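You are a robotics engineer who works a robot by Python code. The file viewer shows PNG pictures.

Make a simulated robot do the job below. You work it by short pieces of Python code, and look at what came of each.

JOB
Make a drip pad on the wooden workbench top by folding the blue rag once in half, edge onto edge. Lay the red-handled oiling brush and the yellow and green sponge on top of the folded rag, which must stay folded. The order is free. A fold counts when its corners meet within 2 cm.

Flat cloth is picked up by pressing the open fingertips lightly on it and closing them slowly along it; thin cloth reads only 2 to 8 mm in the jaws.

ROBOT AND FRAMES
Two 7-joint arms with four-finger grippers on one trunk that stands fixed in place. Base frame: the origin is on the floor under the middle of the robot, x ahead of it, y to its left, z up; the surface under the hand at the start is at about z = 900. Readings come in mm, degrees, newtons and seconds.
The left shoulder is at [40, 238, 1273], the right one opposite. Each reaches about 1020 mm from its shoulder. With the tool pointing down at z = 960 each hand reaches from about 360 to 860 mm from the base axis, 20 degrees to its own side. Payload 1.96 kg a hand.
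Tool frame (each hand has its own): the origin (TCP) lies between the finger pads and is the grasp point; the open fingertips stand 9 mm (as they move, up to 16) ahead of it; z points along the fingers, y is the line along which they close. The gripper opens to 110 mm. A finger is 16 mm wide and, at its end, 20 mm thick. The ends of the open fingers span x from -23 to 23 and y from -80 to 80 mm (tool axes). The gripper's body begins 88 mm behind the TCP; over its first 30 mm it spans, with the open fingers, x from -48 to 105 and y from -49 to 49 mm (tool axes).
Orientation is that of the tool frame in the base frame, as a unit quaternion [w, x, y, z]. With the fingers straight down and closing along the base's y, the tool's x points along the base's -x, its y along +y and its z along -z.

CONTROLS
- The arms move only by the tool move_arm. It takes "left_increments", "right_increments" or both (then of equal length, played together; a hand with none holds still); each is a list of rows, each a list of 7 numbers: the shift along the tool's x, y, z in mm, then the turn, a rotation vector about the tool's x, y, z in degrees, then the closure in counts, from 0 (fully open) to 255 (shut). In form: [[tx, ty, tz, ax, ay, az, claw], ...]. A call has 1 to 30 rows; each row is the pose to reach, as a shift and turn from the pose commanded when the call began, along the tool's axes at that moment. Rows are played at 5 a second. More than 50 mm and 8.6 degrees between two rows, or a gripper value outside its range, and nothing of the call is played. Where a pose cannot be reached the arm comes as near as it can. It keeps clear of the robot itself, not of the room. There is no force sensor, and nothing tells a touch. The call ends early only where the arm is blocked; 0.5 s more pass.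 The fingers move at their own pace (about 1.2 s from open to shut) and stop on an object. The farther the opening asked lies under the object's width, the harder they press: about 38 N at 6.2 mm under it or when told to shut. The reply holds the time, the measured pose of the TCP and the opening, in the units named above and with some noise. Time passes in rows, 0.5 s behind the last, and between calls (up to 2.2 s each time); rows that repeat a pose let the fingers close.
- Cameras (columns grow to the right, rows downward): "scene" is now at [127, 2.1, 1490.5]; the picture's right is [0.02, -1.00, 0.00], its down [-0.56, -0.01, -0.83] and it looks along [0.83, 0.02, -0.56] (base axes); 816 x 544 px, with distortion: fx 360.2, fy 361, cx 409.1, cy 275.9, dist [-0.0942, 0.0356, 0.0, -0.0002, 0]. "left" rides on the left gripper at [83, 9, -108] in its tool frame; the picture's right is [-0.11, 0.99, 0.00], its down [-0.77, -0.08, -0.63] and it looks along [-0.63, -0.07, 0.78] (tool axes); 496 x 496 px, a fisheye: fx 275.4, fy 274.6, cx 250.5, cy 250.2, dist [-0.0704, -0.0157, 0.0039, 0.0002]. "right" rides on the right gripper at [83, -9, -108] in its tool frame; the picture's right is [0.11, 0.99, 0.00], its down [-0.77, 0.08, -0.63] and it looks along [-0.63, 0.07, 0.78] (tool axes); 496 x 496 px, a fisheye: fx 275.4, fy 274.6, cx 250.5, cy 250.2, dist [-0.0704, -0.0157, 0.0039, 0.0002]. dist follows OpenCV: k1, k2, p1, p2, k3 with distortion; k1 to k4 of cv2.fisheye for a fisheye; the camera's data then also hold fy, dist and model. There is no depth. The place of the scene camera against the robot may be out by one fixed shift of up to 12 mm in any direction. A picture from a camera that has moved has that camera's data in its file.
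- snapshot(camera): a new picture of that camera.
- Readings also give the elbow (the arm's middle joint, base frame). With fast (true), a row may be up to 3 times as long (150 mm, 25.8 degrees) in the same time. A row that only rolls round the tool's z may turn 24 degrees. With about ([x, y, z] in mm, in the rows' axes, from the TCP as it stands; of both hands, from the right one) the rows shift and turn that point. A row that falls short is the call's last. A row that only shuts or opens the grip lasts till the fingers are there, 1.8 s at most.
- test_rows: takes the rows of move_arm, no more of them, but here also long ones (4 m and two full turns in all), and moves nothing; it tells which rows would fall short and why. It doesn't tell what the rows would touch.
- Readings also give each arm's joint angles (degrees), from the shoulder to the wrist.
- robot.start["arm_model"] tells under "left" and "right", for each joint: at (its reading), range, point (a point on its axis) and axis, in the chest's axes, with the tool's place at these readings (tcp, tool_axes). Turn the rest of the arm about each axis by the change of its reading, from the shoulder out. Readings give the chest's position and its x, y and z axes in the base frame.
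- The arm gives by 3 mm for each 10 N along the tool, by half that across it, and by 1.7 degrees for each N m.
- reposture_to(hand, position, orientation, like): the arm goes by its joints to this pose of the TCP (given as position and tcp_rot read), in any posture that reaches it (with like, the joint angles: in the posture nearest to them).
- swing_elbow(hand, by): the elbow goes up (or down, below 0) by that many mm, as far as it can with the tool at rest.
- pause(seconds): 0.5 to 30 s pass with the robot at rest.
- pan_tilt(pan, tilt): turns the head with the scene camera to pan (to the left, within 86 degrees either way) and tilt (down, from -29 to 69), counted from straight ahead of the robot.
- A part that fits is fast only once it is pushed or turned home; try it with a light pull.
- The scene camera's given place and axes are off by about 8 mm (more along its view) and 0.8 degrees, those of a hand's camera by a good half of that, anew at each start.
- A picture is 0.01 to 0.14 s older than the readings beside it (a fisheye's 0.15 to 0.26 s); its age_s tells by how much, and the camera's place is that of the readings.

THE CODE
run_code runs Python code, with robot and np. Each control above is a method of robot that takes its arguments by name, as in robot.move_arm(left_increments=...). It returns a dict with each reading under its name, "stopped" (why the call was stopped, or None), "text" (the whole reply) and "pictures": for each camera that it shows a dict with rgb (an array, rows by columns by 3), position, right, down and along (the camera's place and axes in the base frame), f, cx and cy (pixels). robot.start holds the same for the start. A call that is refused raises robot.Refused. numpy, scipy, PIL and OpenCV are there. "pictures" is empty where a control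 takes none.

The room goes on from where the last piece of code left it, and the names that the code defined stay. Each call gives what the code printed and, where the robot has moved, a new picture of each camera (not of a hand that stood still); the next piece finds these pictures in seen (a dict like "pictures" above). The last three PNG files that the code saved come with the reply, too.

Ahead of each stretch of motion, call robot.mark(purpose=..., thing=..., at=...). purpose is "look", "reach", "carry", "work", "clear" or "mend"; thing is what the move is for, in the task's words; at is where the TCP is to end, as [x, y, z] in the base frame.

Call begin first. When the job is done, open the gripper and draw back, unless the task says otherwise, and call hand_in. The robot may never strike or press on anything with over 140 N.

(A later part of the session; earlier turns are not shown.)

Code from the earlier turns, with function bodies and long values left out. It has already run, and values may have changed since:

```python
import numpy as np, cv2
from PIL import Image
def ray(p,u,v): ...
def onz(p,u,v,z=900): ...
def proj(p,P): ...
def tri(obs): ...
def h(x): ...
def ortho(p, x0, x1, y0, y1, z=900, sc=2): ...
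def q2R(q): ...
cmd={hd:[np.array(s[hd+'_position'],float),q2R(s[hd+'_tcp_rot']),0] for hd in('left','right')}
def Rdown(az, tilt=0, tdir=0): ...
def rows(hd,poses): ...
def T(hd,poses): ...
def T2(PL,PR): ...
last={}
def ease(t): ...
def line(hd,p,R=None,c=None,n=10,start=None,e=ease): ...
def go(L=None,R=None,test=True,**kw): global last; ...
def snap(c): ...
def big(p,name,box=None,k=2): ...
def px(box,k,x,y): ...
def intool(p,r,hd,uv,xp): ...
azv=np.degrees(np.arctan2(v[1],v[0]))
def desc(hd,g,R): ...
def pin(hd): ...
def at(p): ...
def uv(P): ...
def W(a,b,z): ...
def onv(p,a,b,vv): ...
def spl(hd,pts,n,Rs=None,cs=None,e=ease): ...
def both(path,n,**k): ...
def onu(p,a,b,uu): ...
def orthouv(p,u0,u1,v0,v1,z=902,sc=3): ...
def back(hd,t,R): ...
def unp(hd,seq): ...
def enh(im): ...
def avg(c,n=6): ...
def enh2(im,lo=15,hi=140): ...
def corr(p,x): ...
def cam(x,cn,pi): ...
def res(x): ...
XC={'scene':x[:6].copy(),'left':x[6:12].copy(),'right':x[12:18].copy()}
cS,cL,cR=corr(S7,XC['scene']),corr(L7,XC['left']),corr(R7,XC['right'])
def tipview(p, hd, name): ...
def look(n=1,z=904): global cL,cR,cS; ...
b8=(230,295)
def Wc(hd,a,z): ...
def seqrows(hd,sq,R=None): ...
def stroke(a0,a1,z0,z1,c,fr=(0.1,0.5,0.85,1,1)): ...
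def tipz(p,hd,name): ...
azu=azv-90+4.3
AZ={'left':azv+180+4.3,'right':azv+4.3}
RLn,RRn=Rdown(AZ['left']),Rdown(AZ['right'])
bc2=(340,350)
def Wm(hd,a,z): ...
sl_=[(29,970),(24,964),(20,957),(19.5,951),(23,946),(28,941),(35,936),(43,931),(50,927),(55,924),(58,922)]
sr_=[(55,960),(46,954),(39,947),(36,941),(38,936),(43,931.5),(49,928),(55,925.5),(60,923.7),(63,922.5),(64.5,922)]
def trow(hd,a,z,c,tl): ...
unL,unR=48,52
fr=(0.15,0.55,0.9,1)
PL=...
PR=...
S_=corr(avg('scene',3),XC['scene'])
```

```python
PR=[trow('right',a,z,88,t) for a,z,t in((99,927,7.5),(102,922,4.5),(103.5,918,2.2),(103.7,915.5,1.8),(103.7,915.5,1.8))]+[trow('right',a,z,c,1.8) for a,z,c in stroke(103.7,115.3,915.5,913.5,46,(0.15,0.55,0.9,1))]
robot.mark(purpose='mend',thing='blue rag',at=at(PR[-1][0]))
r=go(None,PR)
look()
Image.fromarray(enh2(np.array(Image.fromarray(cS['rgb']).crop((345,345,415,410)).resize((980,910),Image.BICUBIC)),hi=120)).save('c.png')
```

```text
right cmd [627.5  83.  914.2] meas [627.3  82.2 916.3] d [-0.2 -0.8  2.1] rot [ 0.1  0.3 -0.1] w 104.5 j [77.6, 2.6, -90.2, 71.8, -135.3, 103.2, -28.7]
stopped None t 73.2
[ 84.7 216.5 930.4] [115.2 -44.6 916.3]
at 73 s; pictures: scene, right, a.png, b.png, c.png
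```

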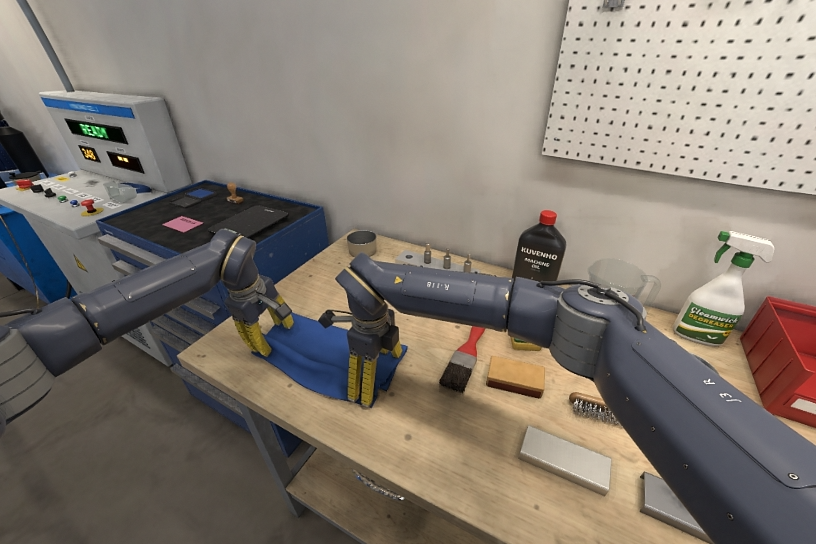

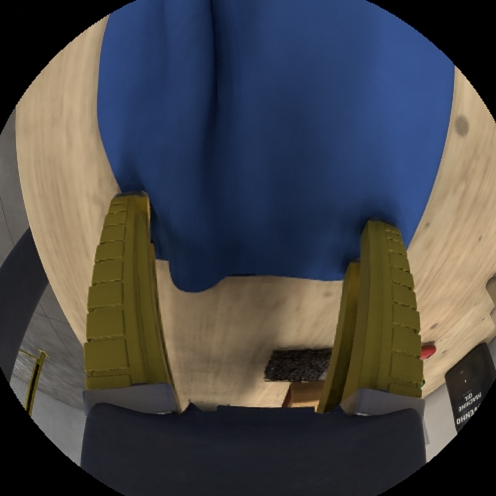

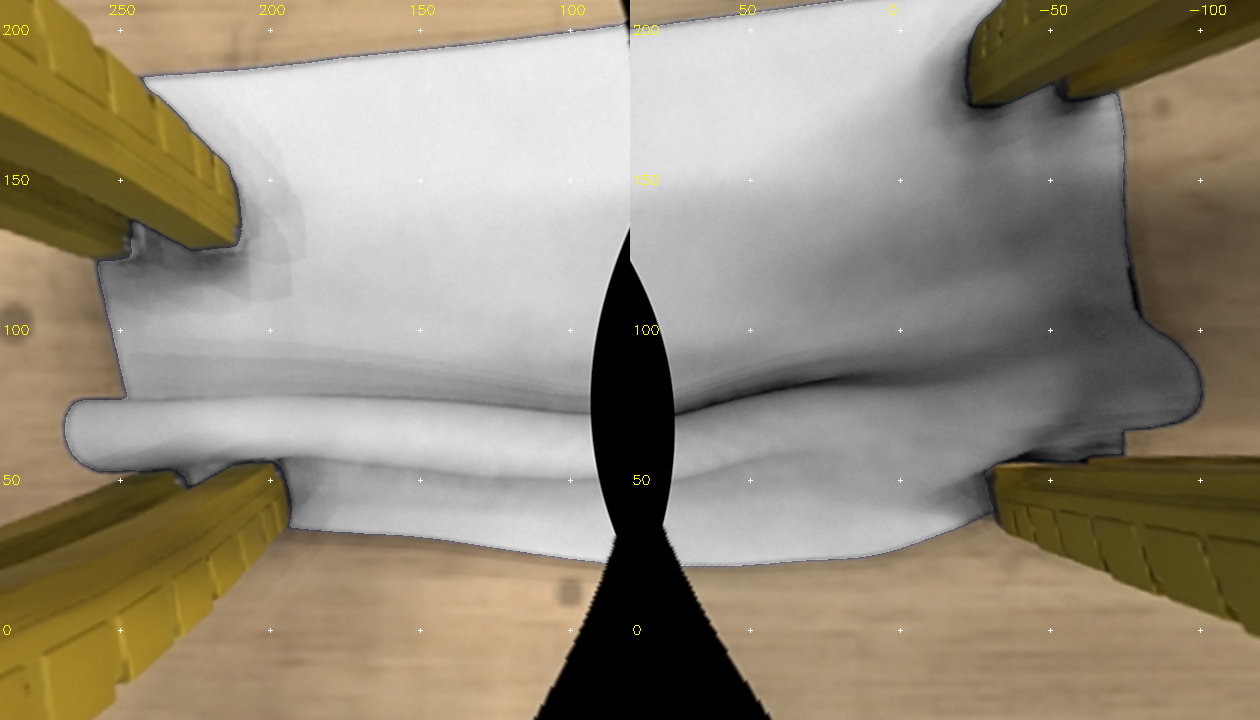

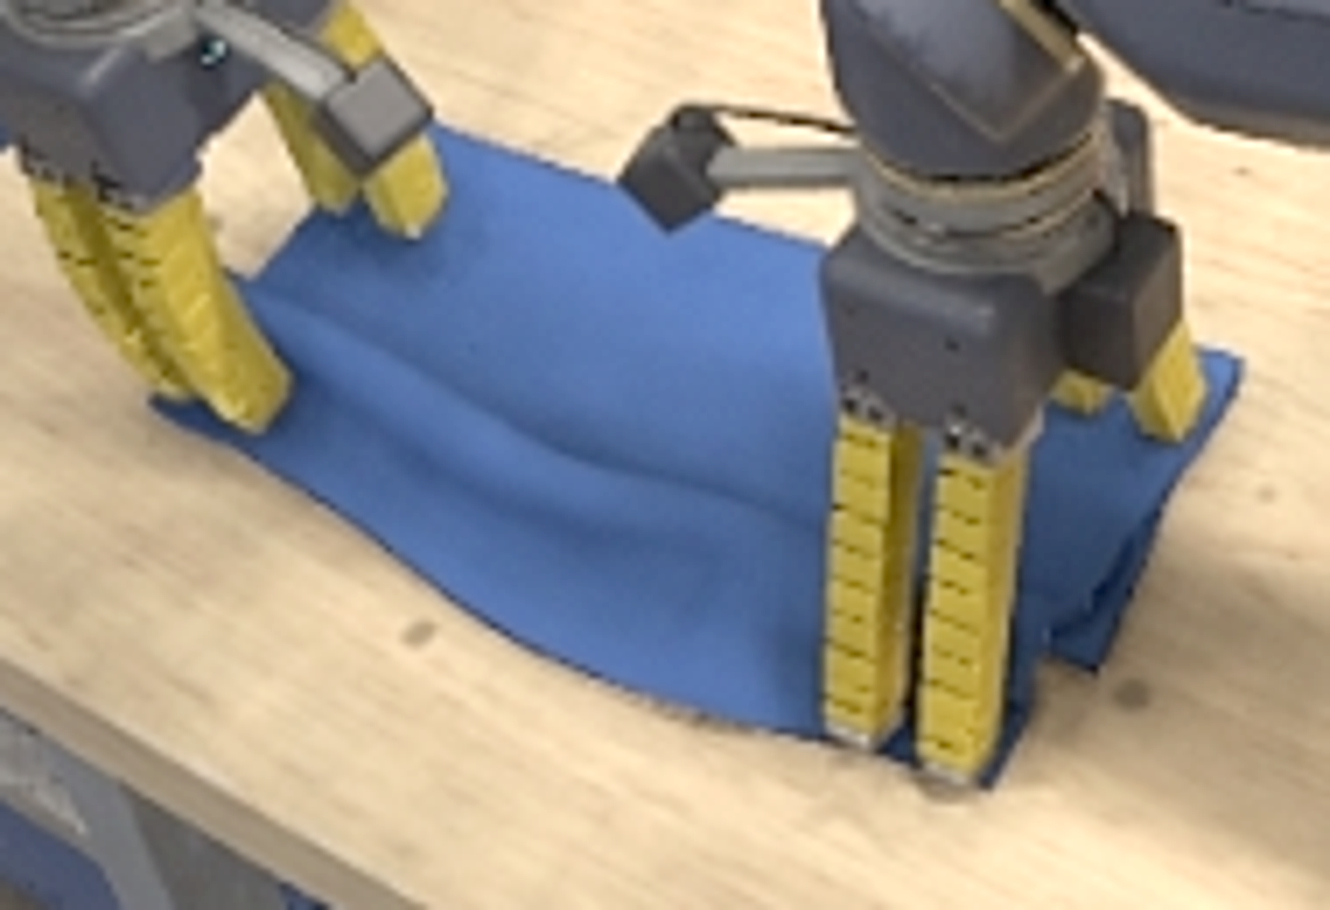

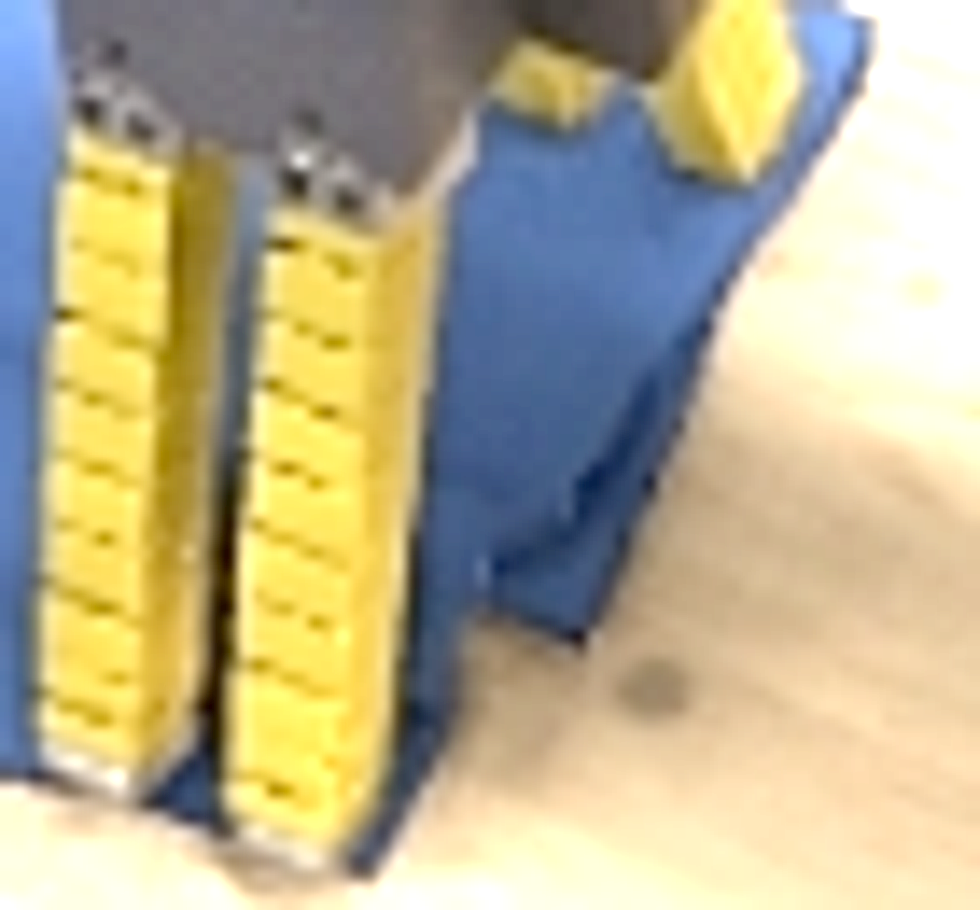

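```python
fr=(0.15,0.55,0.9,1)
PR=[trow('right',114,919.5,46,6),trow('right',112,923.5,46,10)]+[trow('right',a,z,c,10) for a,z,c in stroke(112,81,923.5,924.9,128,(0.05,0.3,0.6,0.85,1))+stroke(81,65,924.9,921.8,186,fr)]
PL=[(cmd['left'][0],cmd['left'][1],116)]*7+[trow('left',a,z,c,10) for a,z,c in stroke(85.7,66,930.4,924.6,186,fr)]
robot.mark(purpose='mend',thing='blue rag',at=at(PR[-1][0]))
r=go(PL,PR)
look()
```

```text
left cmd [706.5 334.9 924.8] meas [705.4 334.3 925.6] d [-1.1 -0.6  0.8] rot [-0.1  0.2  0.3] w 31.1 j [72.7, 43.5, -79.0, 79.1, -131.2, 91.7, -105.8]
right cmd [581.3 103.2 922.5] meas [578.5 103.7 922.1] d [-2.8  0.5 -0.4] rot [ 0. -0.  0.] w 30.4 j [79.2, 1.5, -94.6, 84.5, -143.1, 105.5, -15.0]
stopped None t 75.9
[ 65.9 214.7 925.6] [ 62.  -48.5 922.1]
at 76 s; pictures: scene, right, left, a.png, b.png
```

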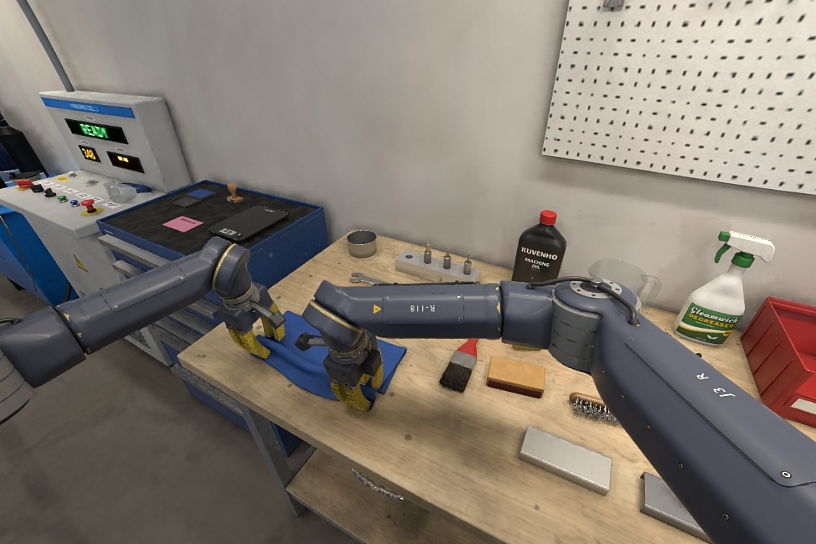

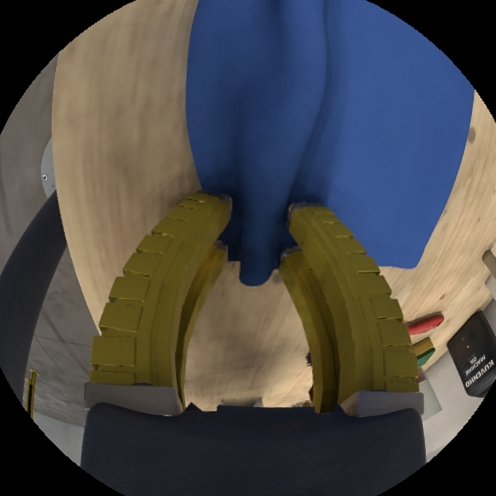

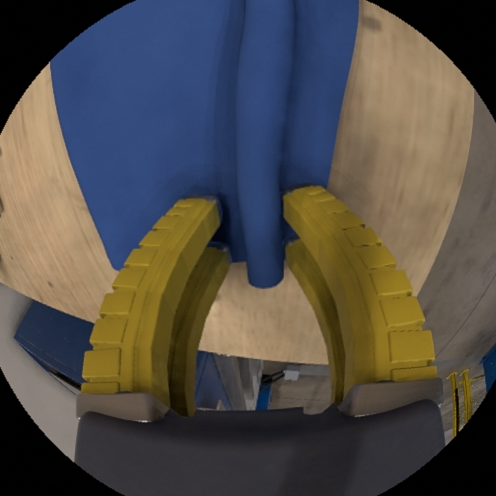

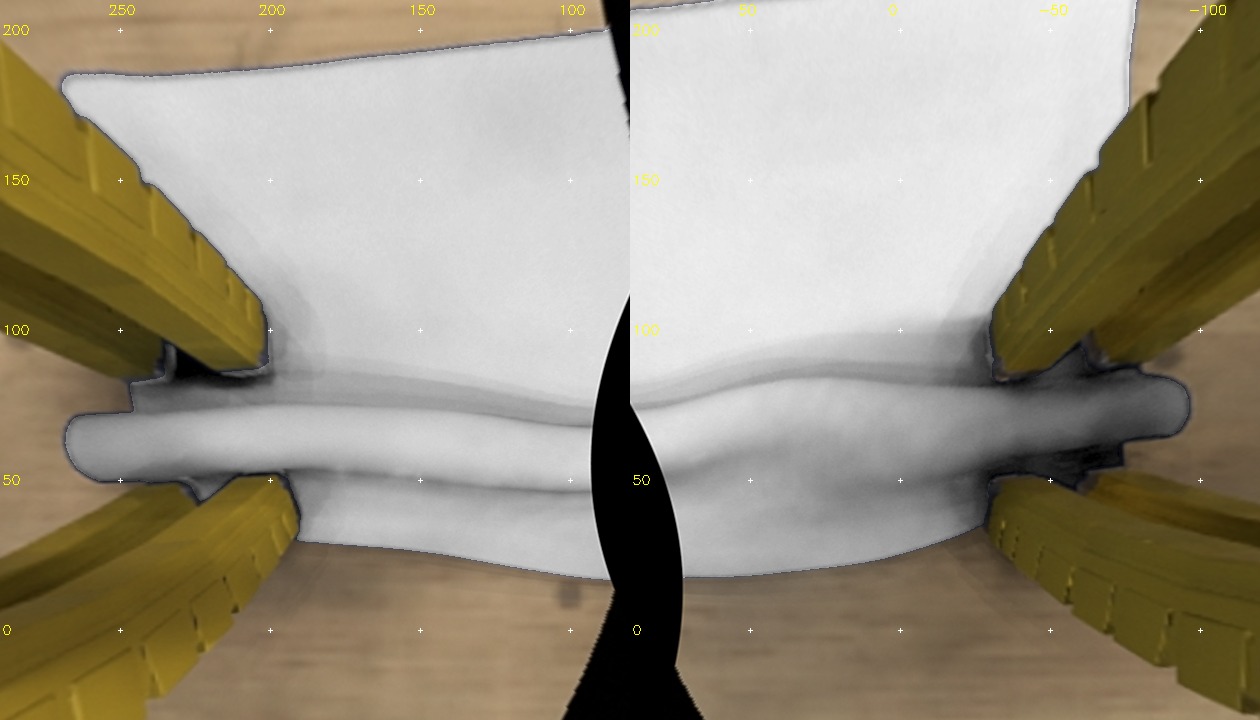

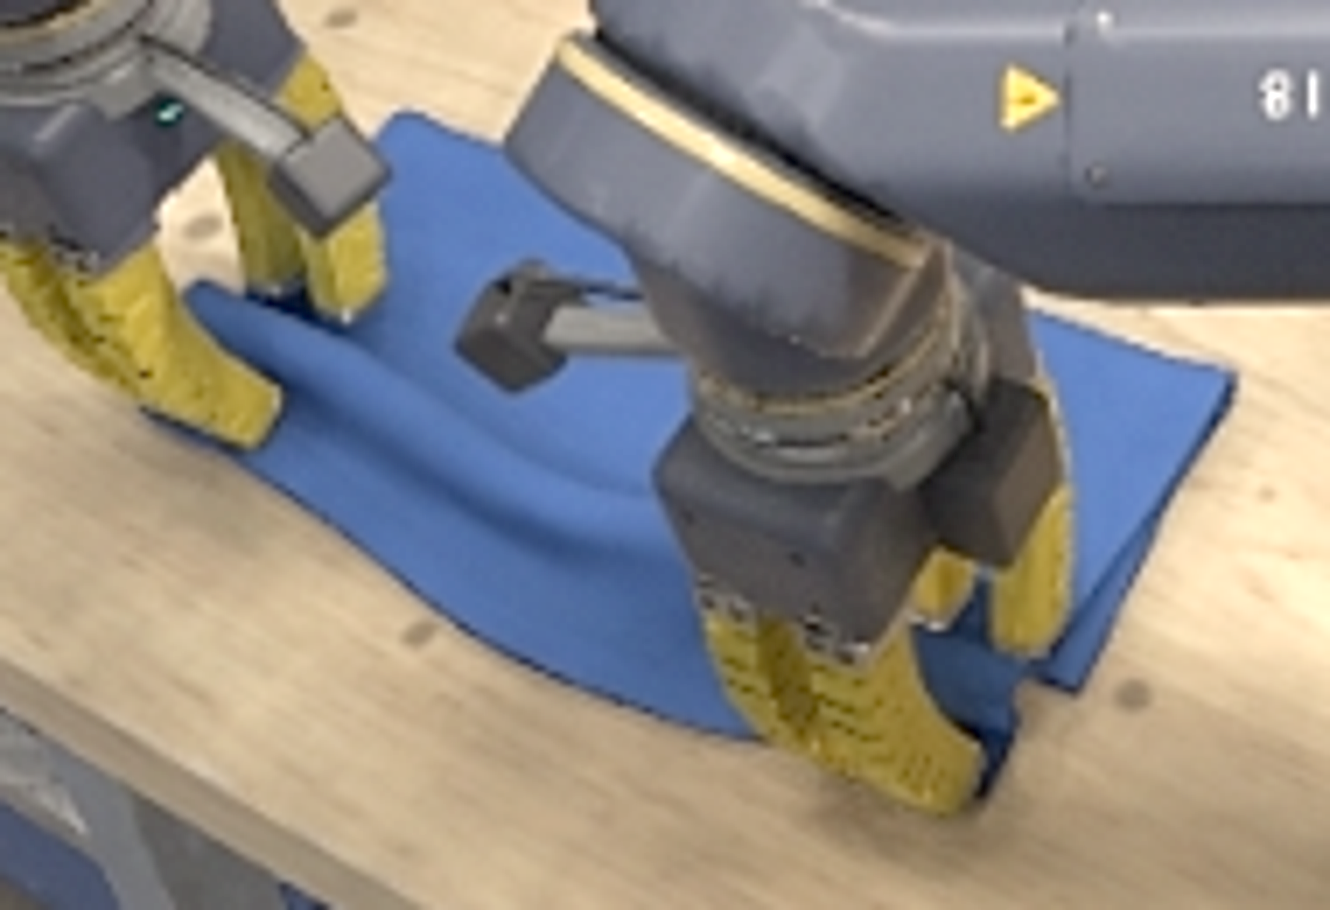

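```python
PL=[trow('left',64,923,204,10)]+[trow('left',64,923,c,10) for c in(220,235,255)]
PR=[trow('right',67,919.5,204,10)]+[trow('right',67,919.5,c,10) for c in(220,235,255)]
robot.mark(purpose='mend',thing='blue rag',at=at(PR[-1][0]))
r=go(PL,PR)
look()
```

```text
left cmd [704.6 335.7 923.2] meas [703.3 335.5 923.1] d [-1.3 -0.2 -0.1] rot [-0.1  0.2  0.3] w 7.3 j [72.4, 43.8, -79.0, 79.5, -131.3, 91.5, -105.5]
right cmd [583.2 102.4 920.2] meas [581.1 102.3 919. ] d [-2.1 -0.1 -1.2] rot [0.  0.1 0. ] w 8.0 j [79.0, 1.6, -94.7, 84.0, -143.1, 105.2, -15.3]
stopped None t 82.4
[ 63.4 214.8 923.1] [ 64.9 -48.5 919. ]
at 82 s; pictures: scene, right, left, a.png, b.png
```

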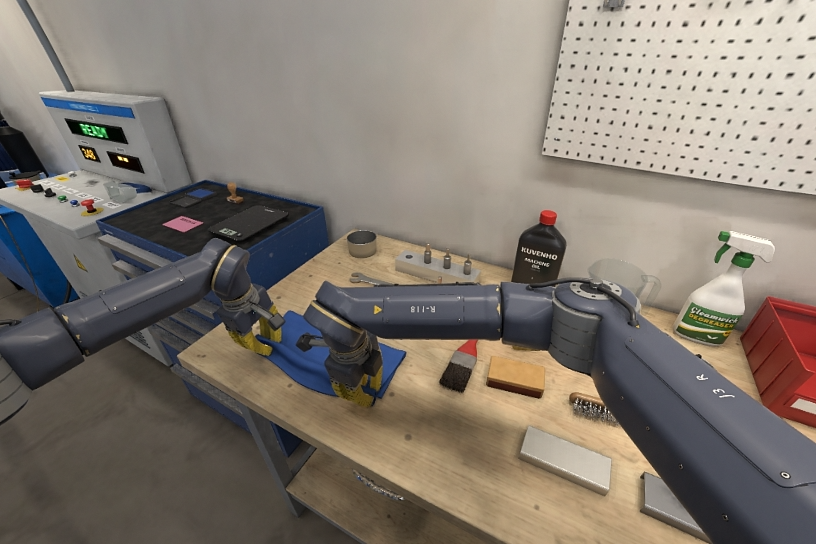

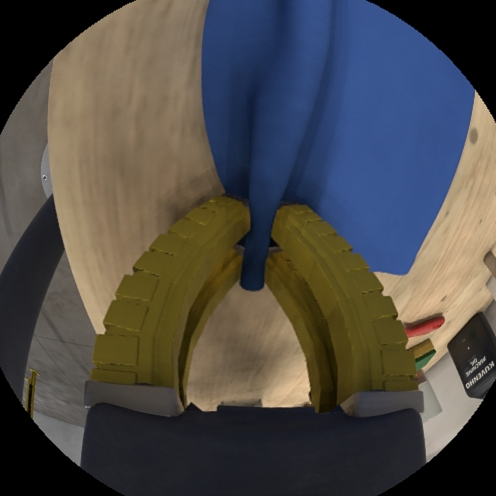

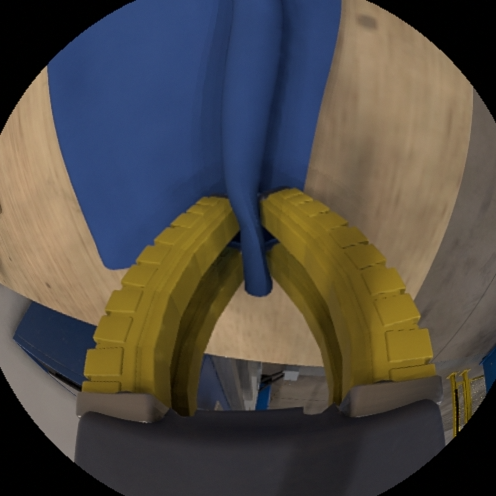

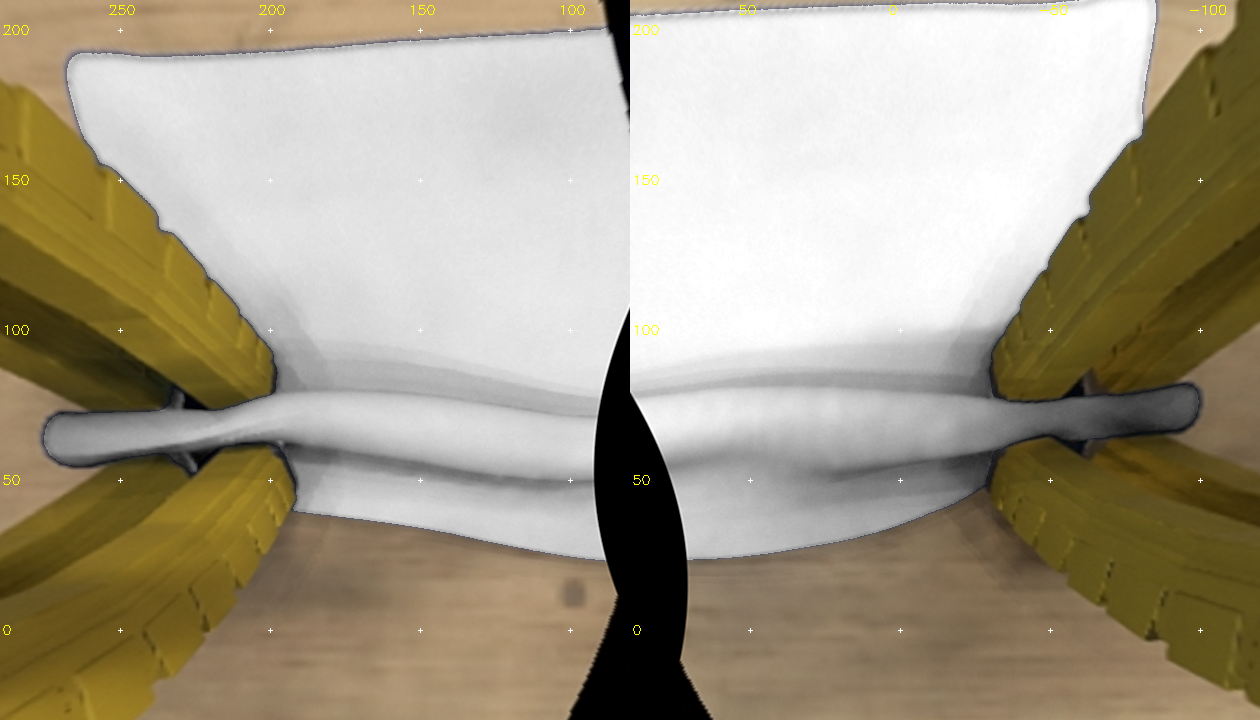

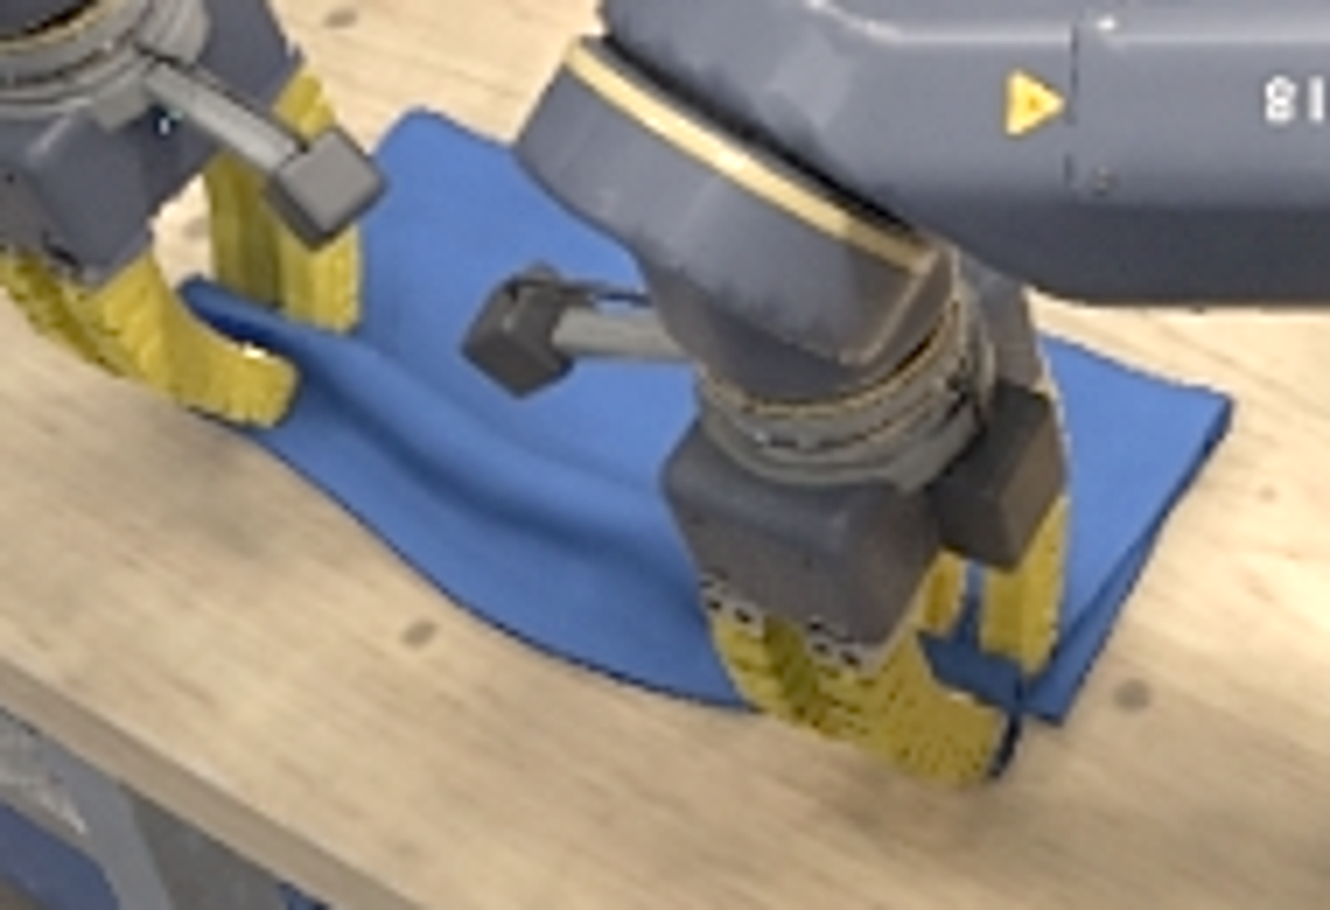

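```python
azu=azv-90; AZ={'left':azv+180,'right':azv}
RLn,RRn=Rdown(AZ['left']),Rdown(AZ['right'])
VL,VR=205.5,-58.5
def WL(a,z,dv=0): return W(a+1.5,VL+dv,z)
def WR(a,z,dv=0): return W(a+0.5,VR+dv,z)
path=[(72,990,9),(62,1080,6),(30,1150,2),(3,1190,0)]
PL=spl('left',[WL(*q) for q in path],18,Rs=[Rdown(AZ['left']+2,4,azu),RLn,RLn,RLn])
PR=spl('right',[WR(*q) for q in path],18,Rs=[Rdown(AZ['right']+2,4,azu),RRn,RRn,RRn])
robot.mark(purpose='mend',thing='blue rag',at=at(PL[-1][0]))
r=go(PL,PR)
S_=corr(snap('scene')[0],XC['scene']); big(S_,'c.png',(140,150,460,450),4)
print(uv(last['left_position']),uv(last['right_position']))
```

```text
left cmd [ 646.9  355.  1190. ] meas [ 646.5  354.6 1189.4] d [-0.4 -0.4 -0.6] rot [0.1 0.2 0.1] w 7.1 j [103.8, 46.2, -90.7, 83.4, -125.4, 125.2, -124.0]
right cmd [ 522.1  122.3 1190. ] meas [ 520.9  119.2 1188.4] d [-1.2 -3.1 -1.6] rot [ 0.2  0.1 -0.2] w 8.0 j [99.1, 1.2, -79.9, 87.5, -124.9, 124.9, -17.8]
stopped None t 86.6
[   4.3  205.  1189.4] [   3.9  -61.8 1188.4]
at 87 s; pictures: scene, right, left, c.png
```

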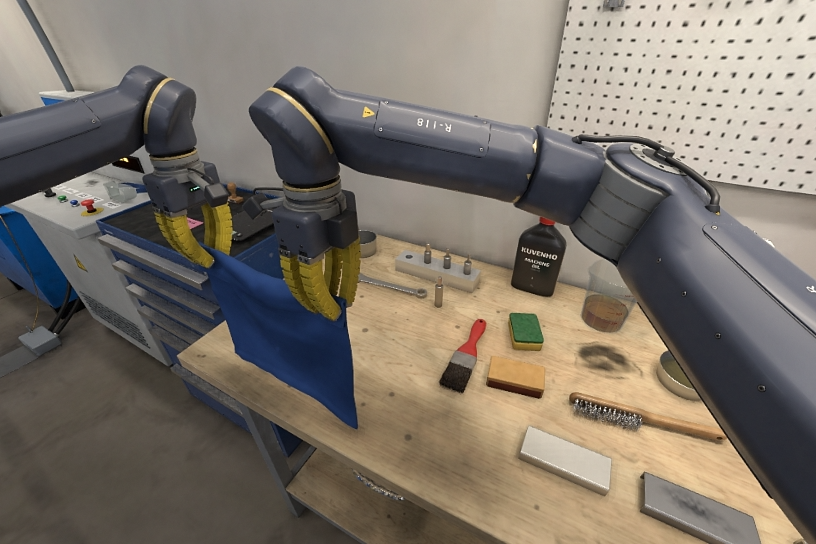

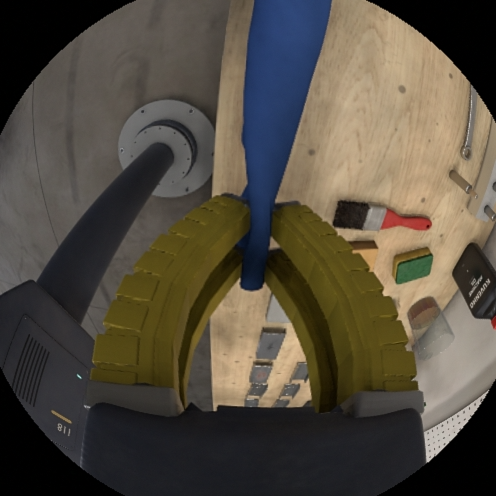

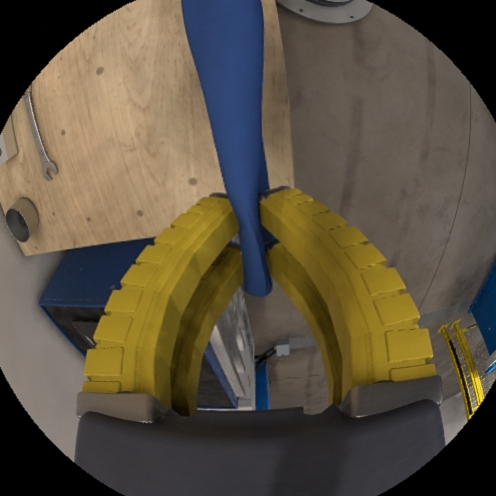

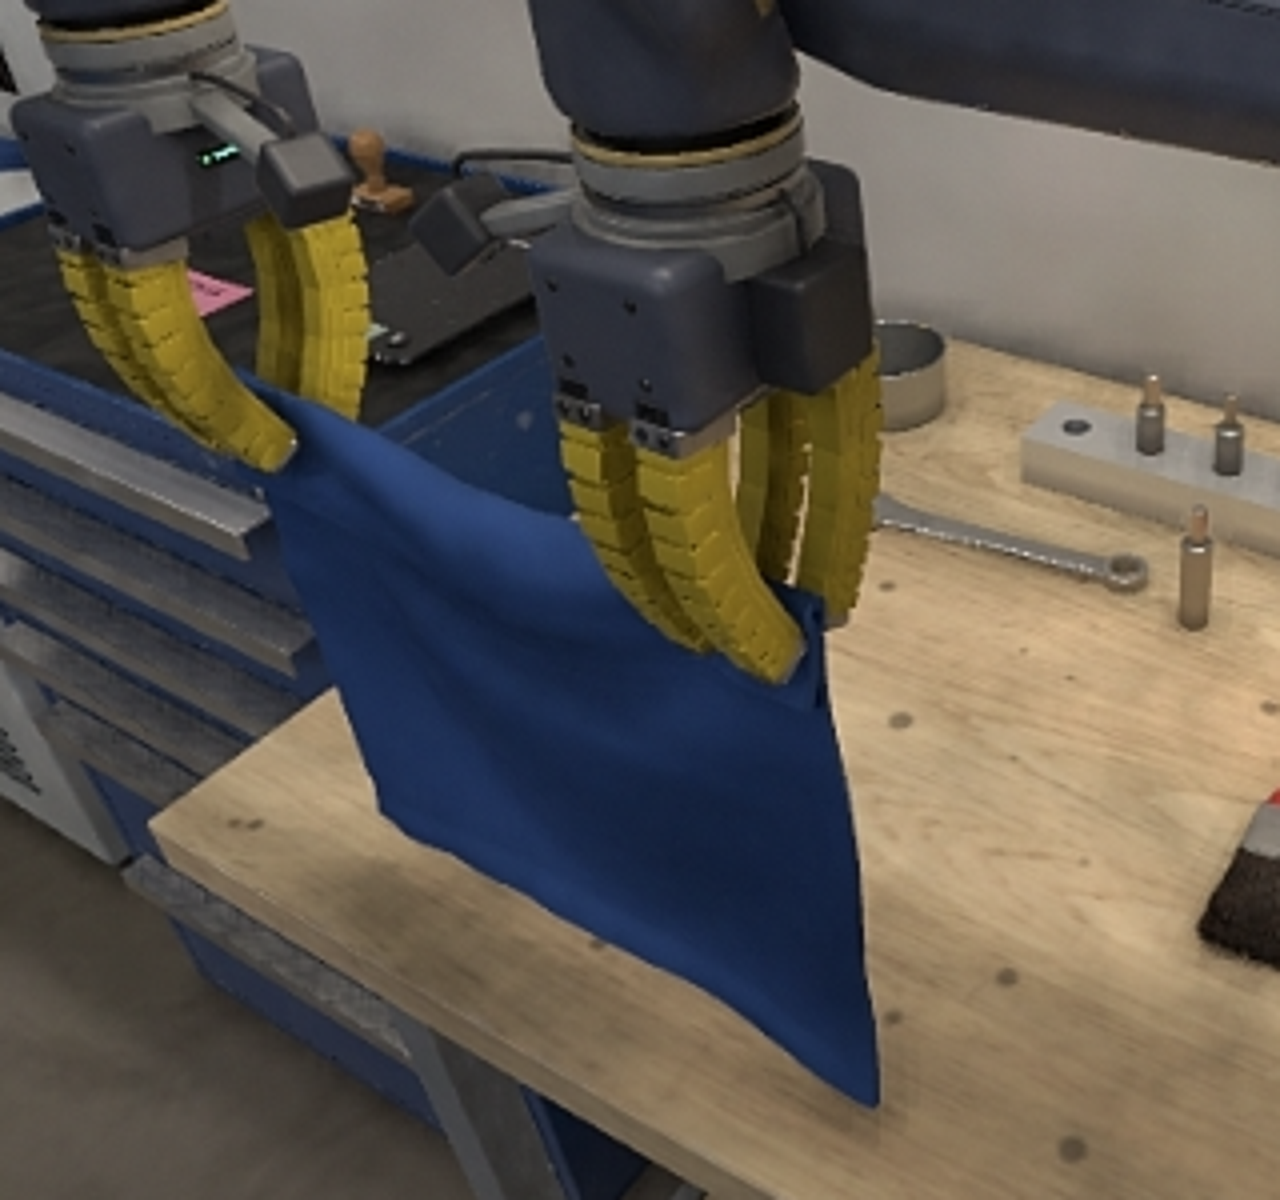

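```python
b3=(140,150)
print([onu(S_,*px(b3,4,877,1105),uu) for uu in(-5,4)],[onu(S_,*px(b3,4,380,812),uu) for uu in(-5,4)])
path=[(7,1174),(32,1161),(64,1143),(106,1108),(152,1060),(194,1016),(235,970),(258,945)]
tl=[0,0,0,3,9,16,22,25]
PL=spl('left',[WL(*q) for q in path],24,Rs=[Rdown(AZ['left'],t,azu) for t in tl])
PR=spl('right',[WR(*q) for q in path],24,Rs=[Rdown(AZ['right'],t*0.5,azu) for t in tl])
robot.mark(purpose='mend',thing='blue rag',at=at(PL[-1][0]))
r=go(PL,PR)
def look2(u0=-50,u1=360,v0=-140,v1=290,z=902,hands=True):
    global cL,cR,cS
    cS=corr(snap('scene')[0],XC['scene']); Image.fromarray(orthouv(cS,u0,u1,v0,v1,z=z,sc=2.5)).save('b.png')
    if hands:
        cL=corr(snap('left')[0],XC['left']); cR=corr(snap('right')[0],XC['right'])
        Image.fromarray(np.hstack([orthouv(cL,u0,u1,75,v1,z=z,sc=2.5),orthouv(cR,u0,u1,v0,75,z=z,sc=2.5)])).save('a.png')
    print(uv(last['left_position']),uv(last['right_position']))
if r: look2()
```

```text
[array([ -5. , -86.5, 920.4]), array([  4. , -78.3, 901.9])] [array([ -5. , 228.1, 943.7]), array([  4. , 246.6, 925.9])]
left cmd [872.1 235.3 945. ] meas [870.1 235.4 944.3] d [-2.   0.1 -0.7] rot [ 0.1 -0.  -0.1] w 7.1 j [74.5, 20.9, -70.5, 42.8, -127.2, 75.3, -120.4]
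right cmd [747.3   2.6 945. ] meas [747.2   0.8 945.2] d [-0.1 -1.8  0.2] rot [-0.1  0.1 -0.2] w 8.0 j [82.1, 3.8, -92.6, 58.0, -137.6, 98.2, -35.4]
stopped None t 92.4
[257.7 204.7 944.3] [259.3 -60.2 945.2]
at 92 s; pictures: scene, right, left, b.png, a.png
```

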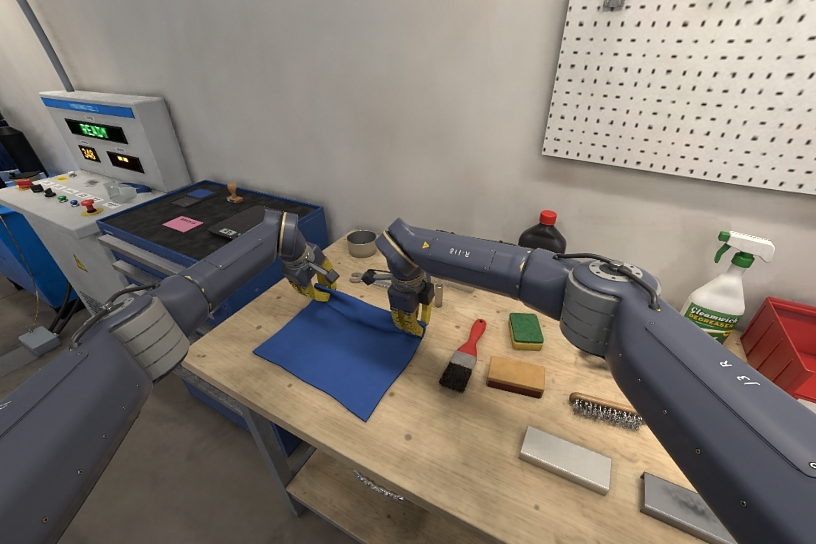

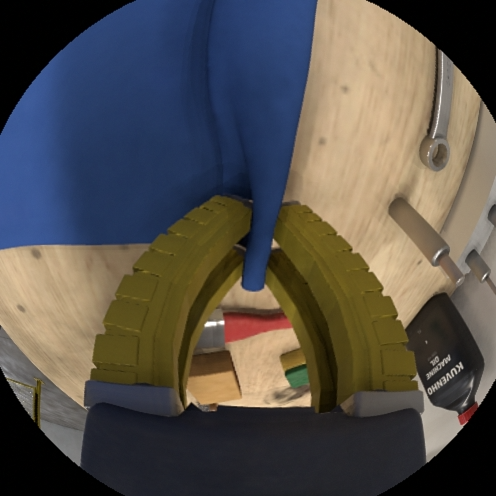

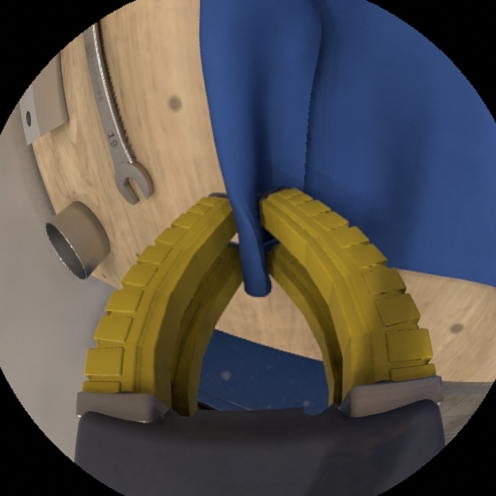

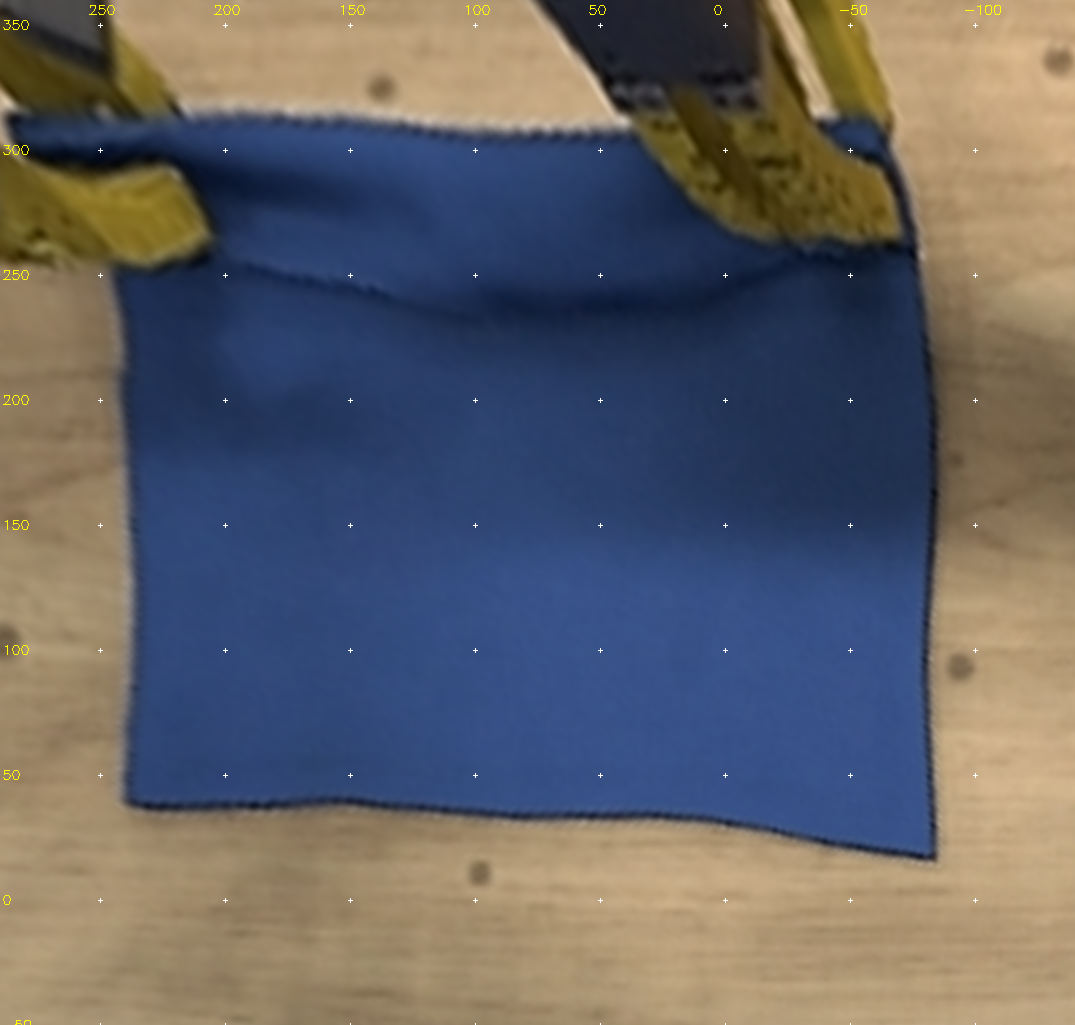

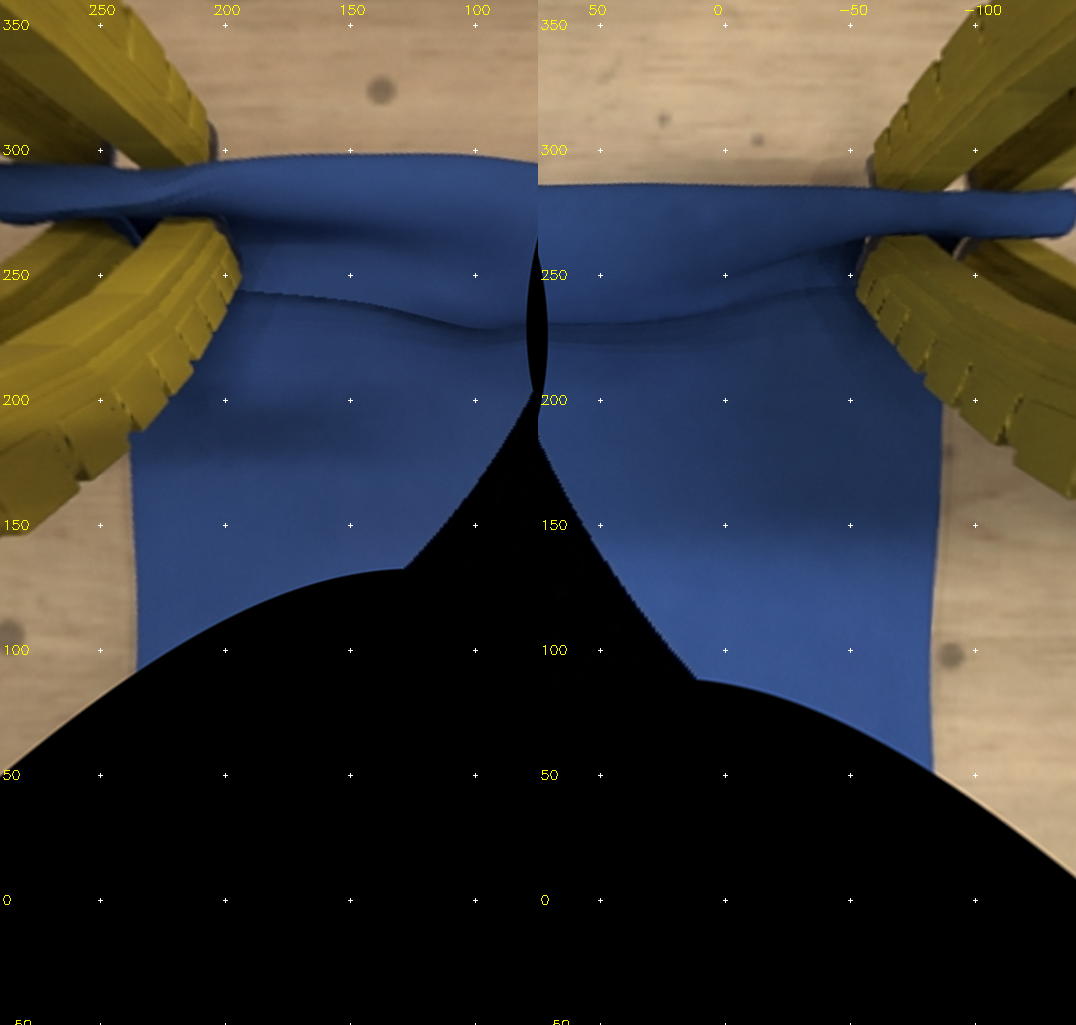

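```python
rot=-3.8; azu=azv-90+rot; AZ={'left':azv+180+rot,'right':azv+rot}
RLn,RRn=Rdown(AZ['left']),Rdown(AZ['right'])
def mk(hd,sq):
    o=[]
    for a,b,z,t,c,f in sq: o.append((W(a+(1.5 if hd=='left' else 0.3),b,z),Rdown(AZ[hd]-rot*(1-f),t,azv-90),c))
    return o
sl_=[(265,205.5,941,27.5,255,0),(272,205.5,938,30,255,0),(276,205.5,937,31,255,0),(276,205.5,938,31,145,0),(276,205.5,941,31,145,0),(276,205.5,945,31,145,0),(276,205.5,948,31,145,0),
     (274,205,956,30,145,0.1),(268,204,969,27,145,0.2),(256,202,980,22,145,0.4),(238,198,983,15,145,0.6),(219,194,978,8,145,0.8),(205,191,969,3,145,0.95),(199,190,961,0.5,145,1),(198,190,957,0,145,1)]
sr_=[(265,-58.5,940,13,255,0),(273,-58.5,935,14.5,255,0),(278,-58.5,932,15,255,0),(278,-58.5,933,15,145,0),(278,-58.5,935,15,145,0),(278,-58.5,938,15,145,0),(278,-58.5,942,15,145,0),
     (276,-58.5,952,14.5,145,0.1),(268,-58.5,967,13,145,0.2),(253,-58.3,979,10.5,145,0.4),(231,-58,983,7,145,0.6),(208,-57.5,978,4,145,0.8),(191,-57.2,969,1.5,145,0.95),(183,-57,961,0.3,145,1),(181,-57,957,0,145,1)]
PL=mk('left',sl_); PR=mk('right',sr_)
for ex in(0,4,8):
    T2(PL+[(W(199.5+ex,190,913),RLn,145)],PR+[(W(181,-57,913),RRn,145)])
```

```text
every row is in reach
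every row is in reach
every row is in reach
at 92 s; pictures: scene
```

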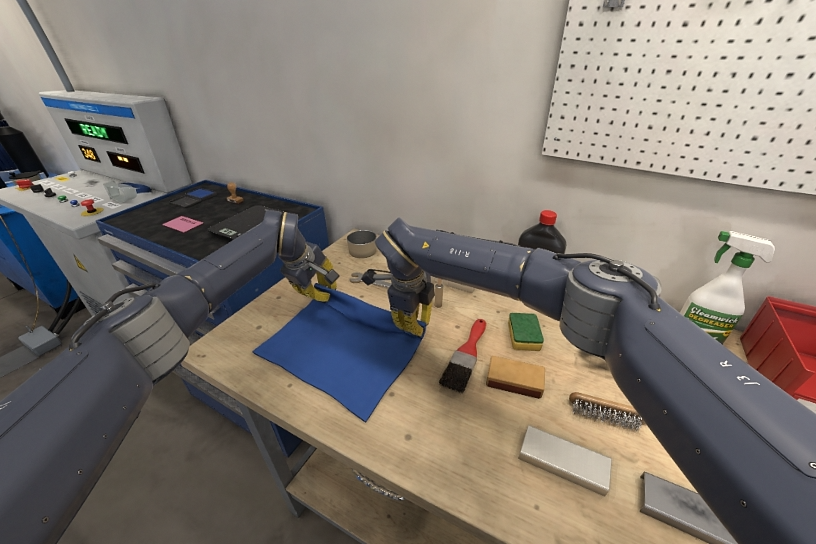

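```python
robot.mark(purpose='mend',thing='blue rag',at=at(W(200,190,915)))
r=go(PL,PR)
look2()
```

```text
left cmd [811.8 249.8 957. ] meas [810.3 251.2 956.6] d [-1.5  1.4 -0.4] rot [-0.1 -0.2  0.1] w 48.4 j [82.6, 14.5, -86.7, 31.1, -126.4, 101.8, -136.7]
right cmd [679.9  40.2 957. ] meas [677.8  40.  956.6] d [-2.1 -0.2 -0.4] rot [-0.2 -0.3 -0.1] w 48.9 j [81.2, 4.6, -88.4, 64.9, -131.8, 105.4, -31.0]
stopped None t 95.8
[197.5 190.5 956.6] [179.6 -58.1 956.6]
at 96 s; pictures: scene, right, left, b.png, a.png
```

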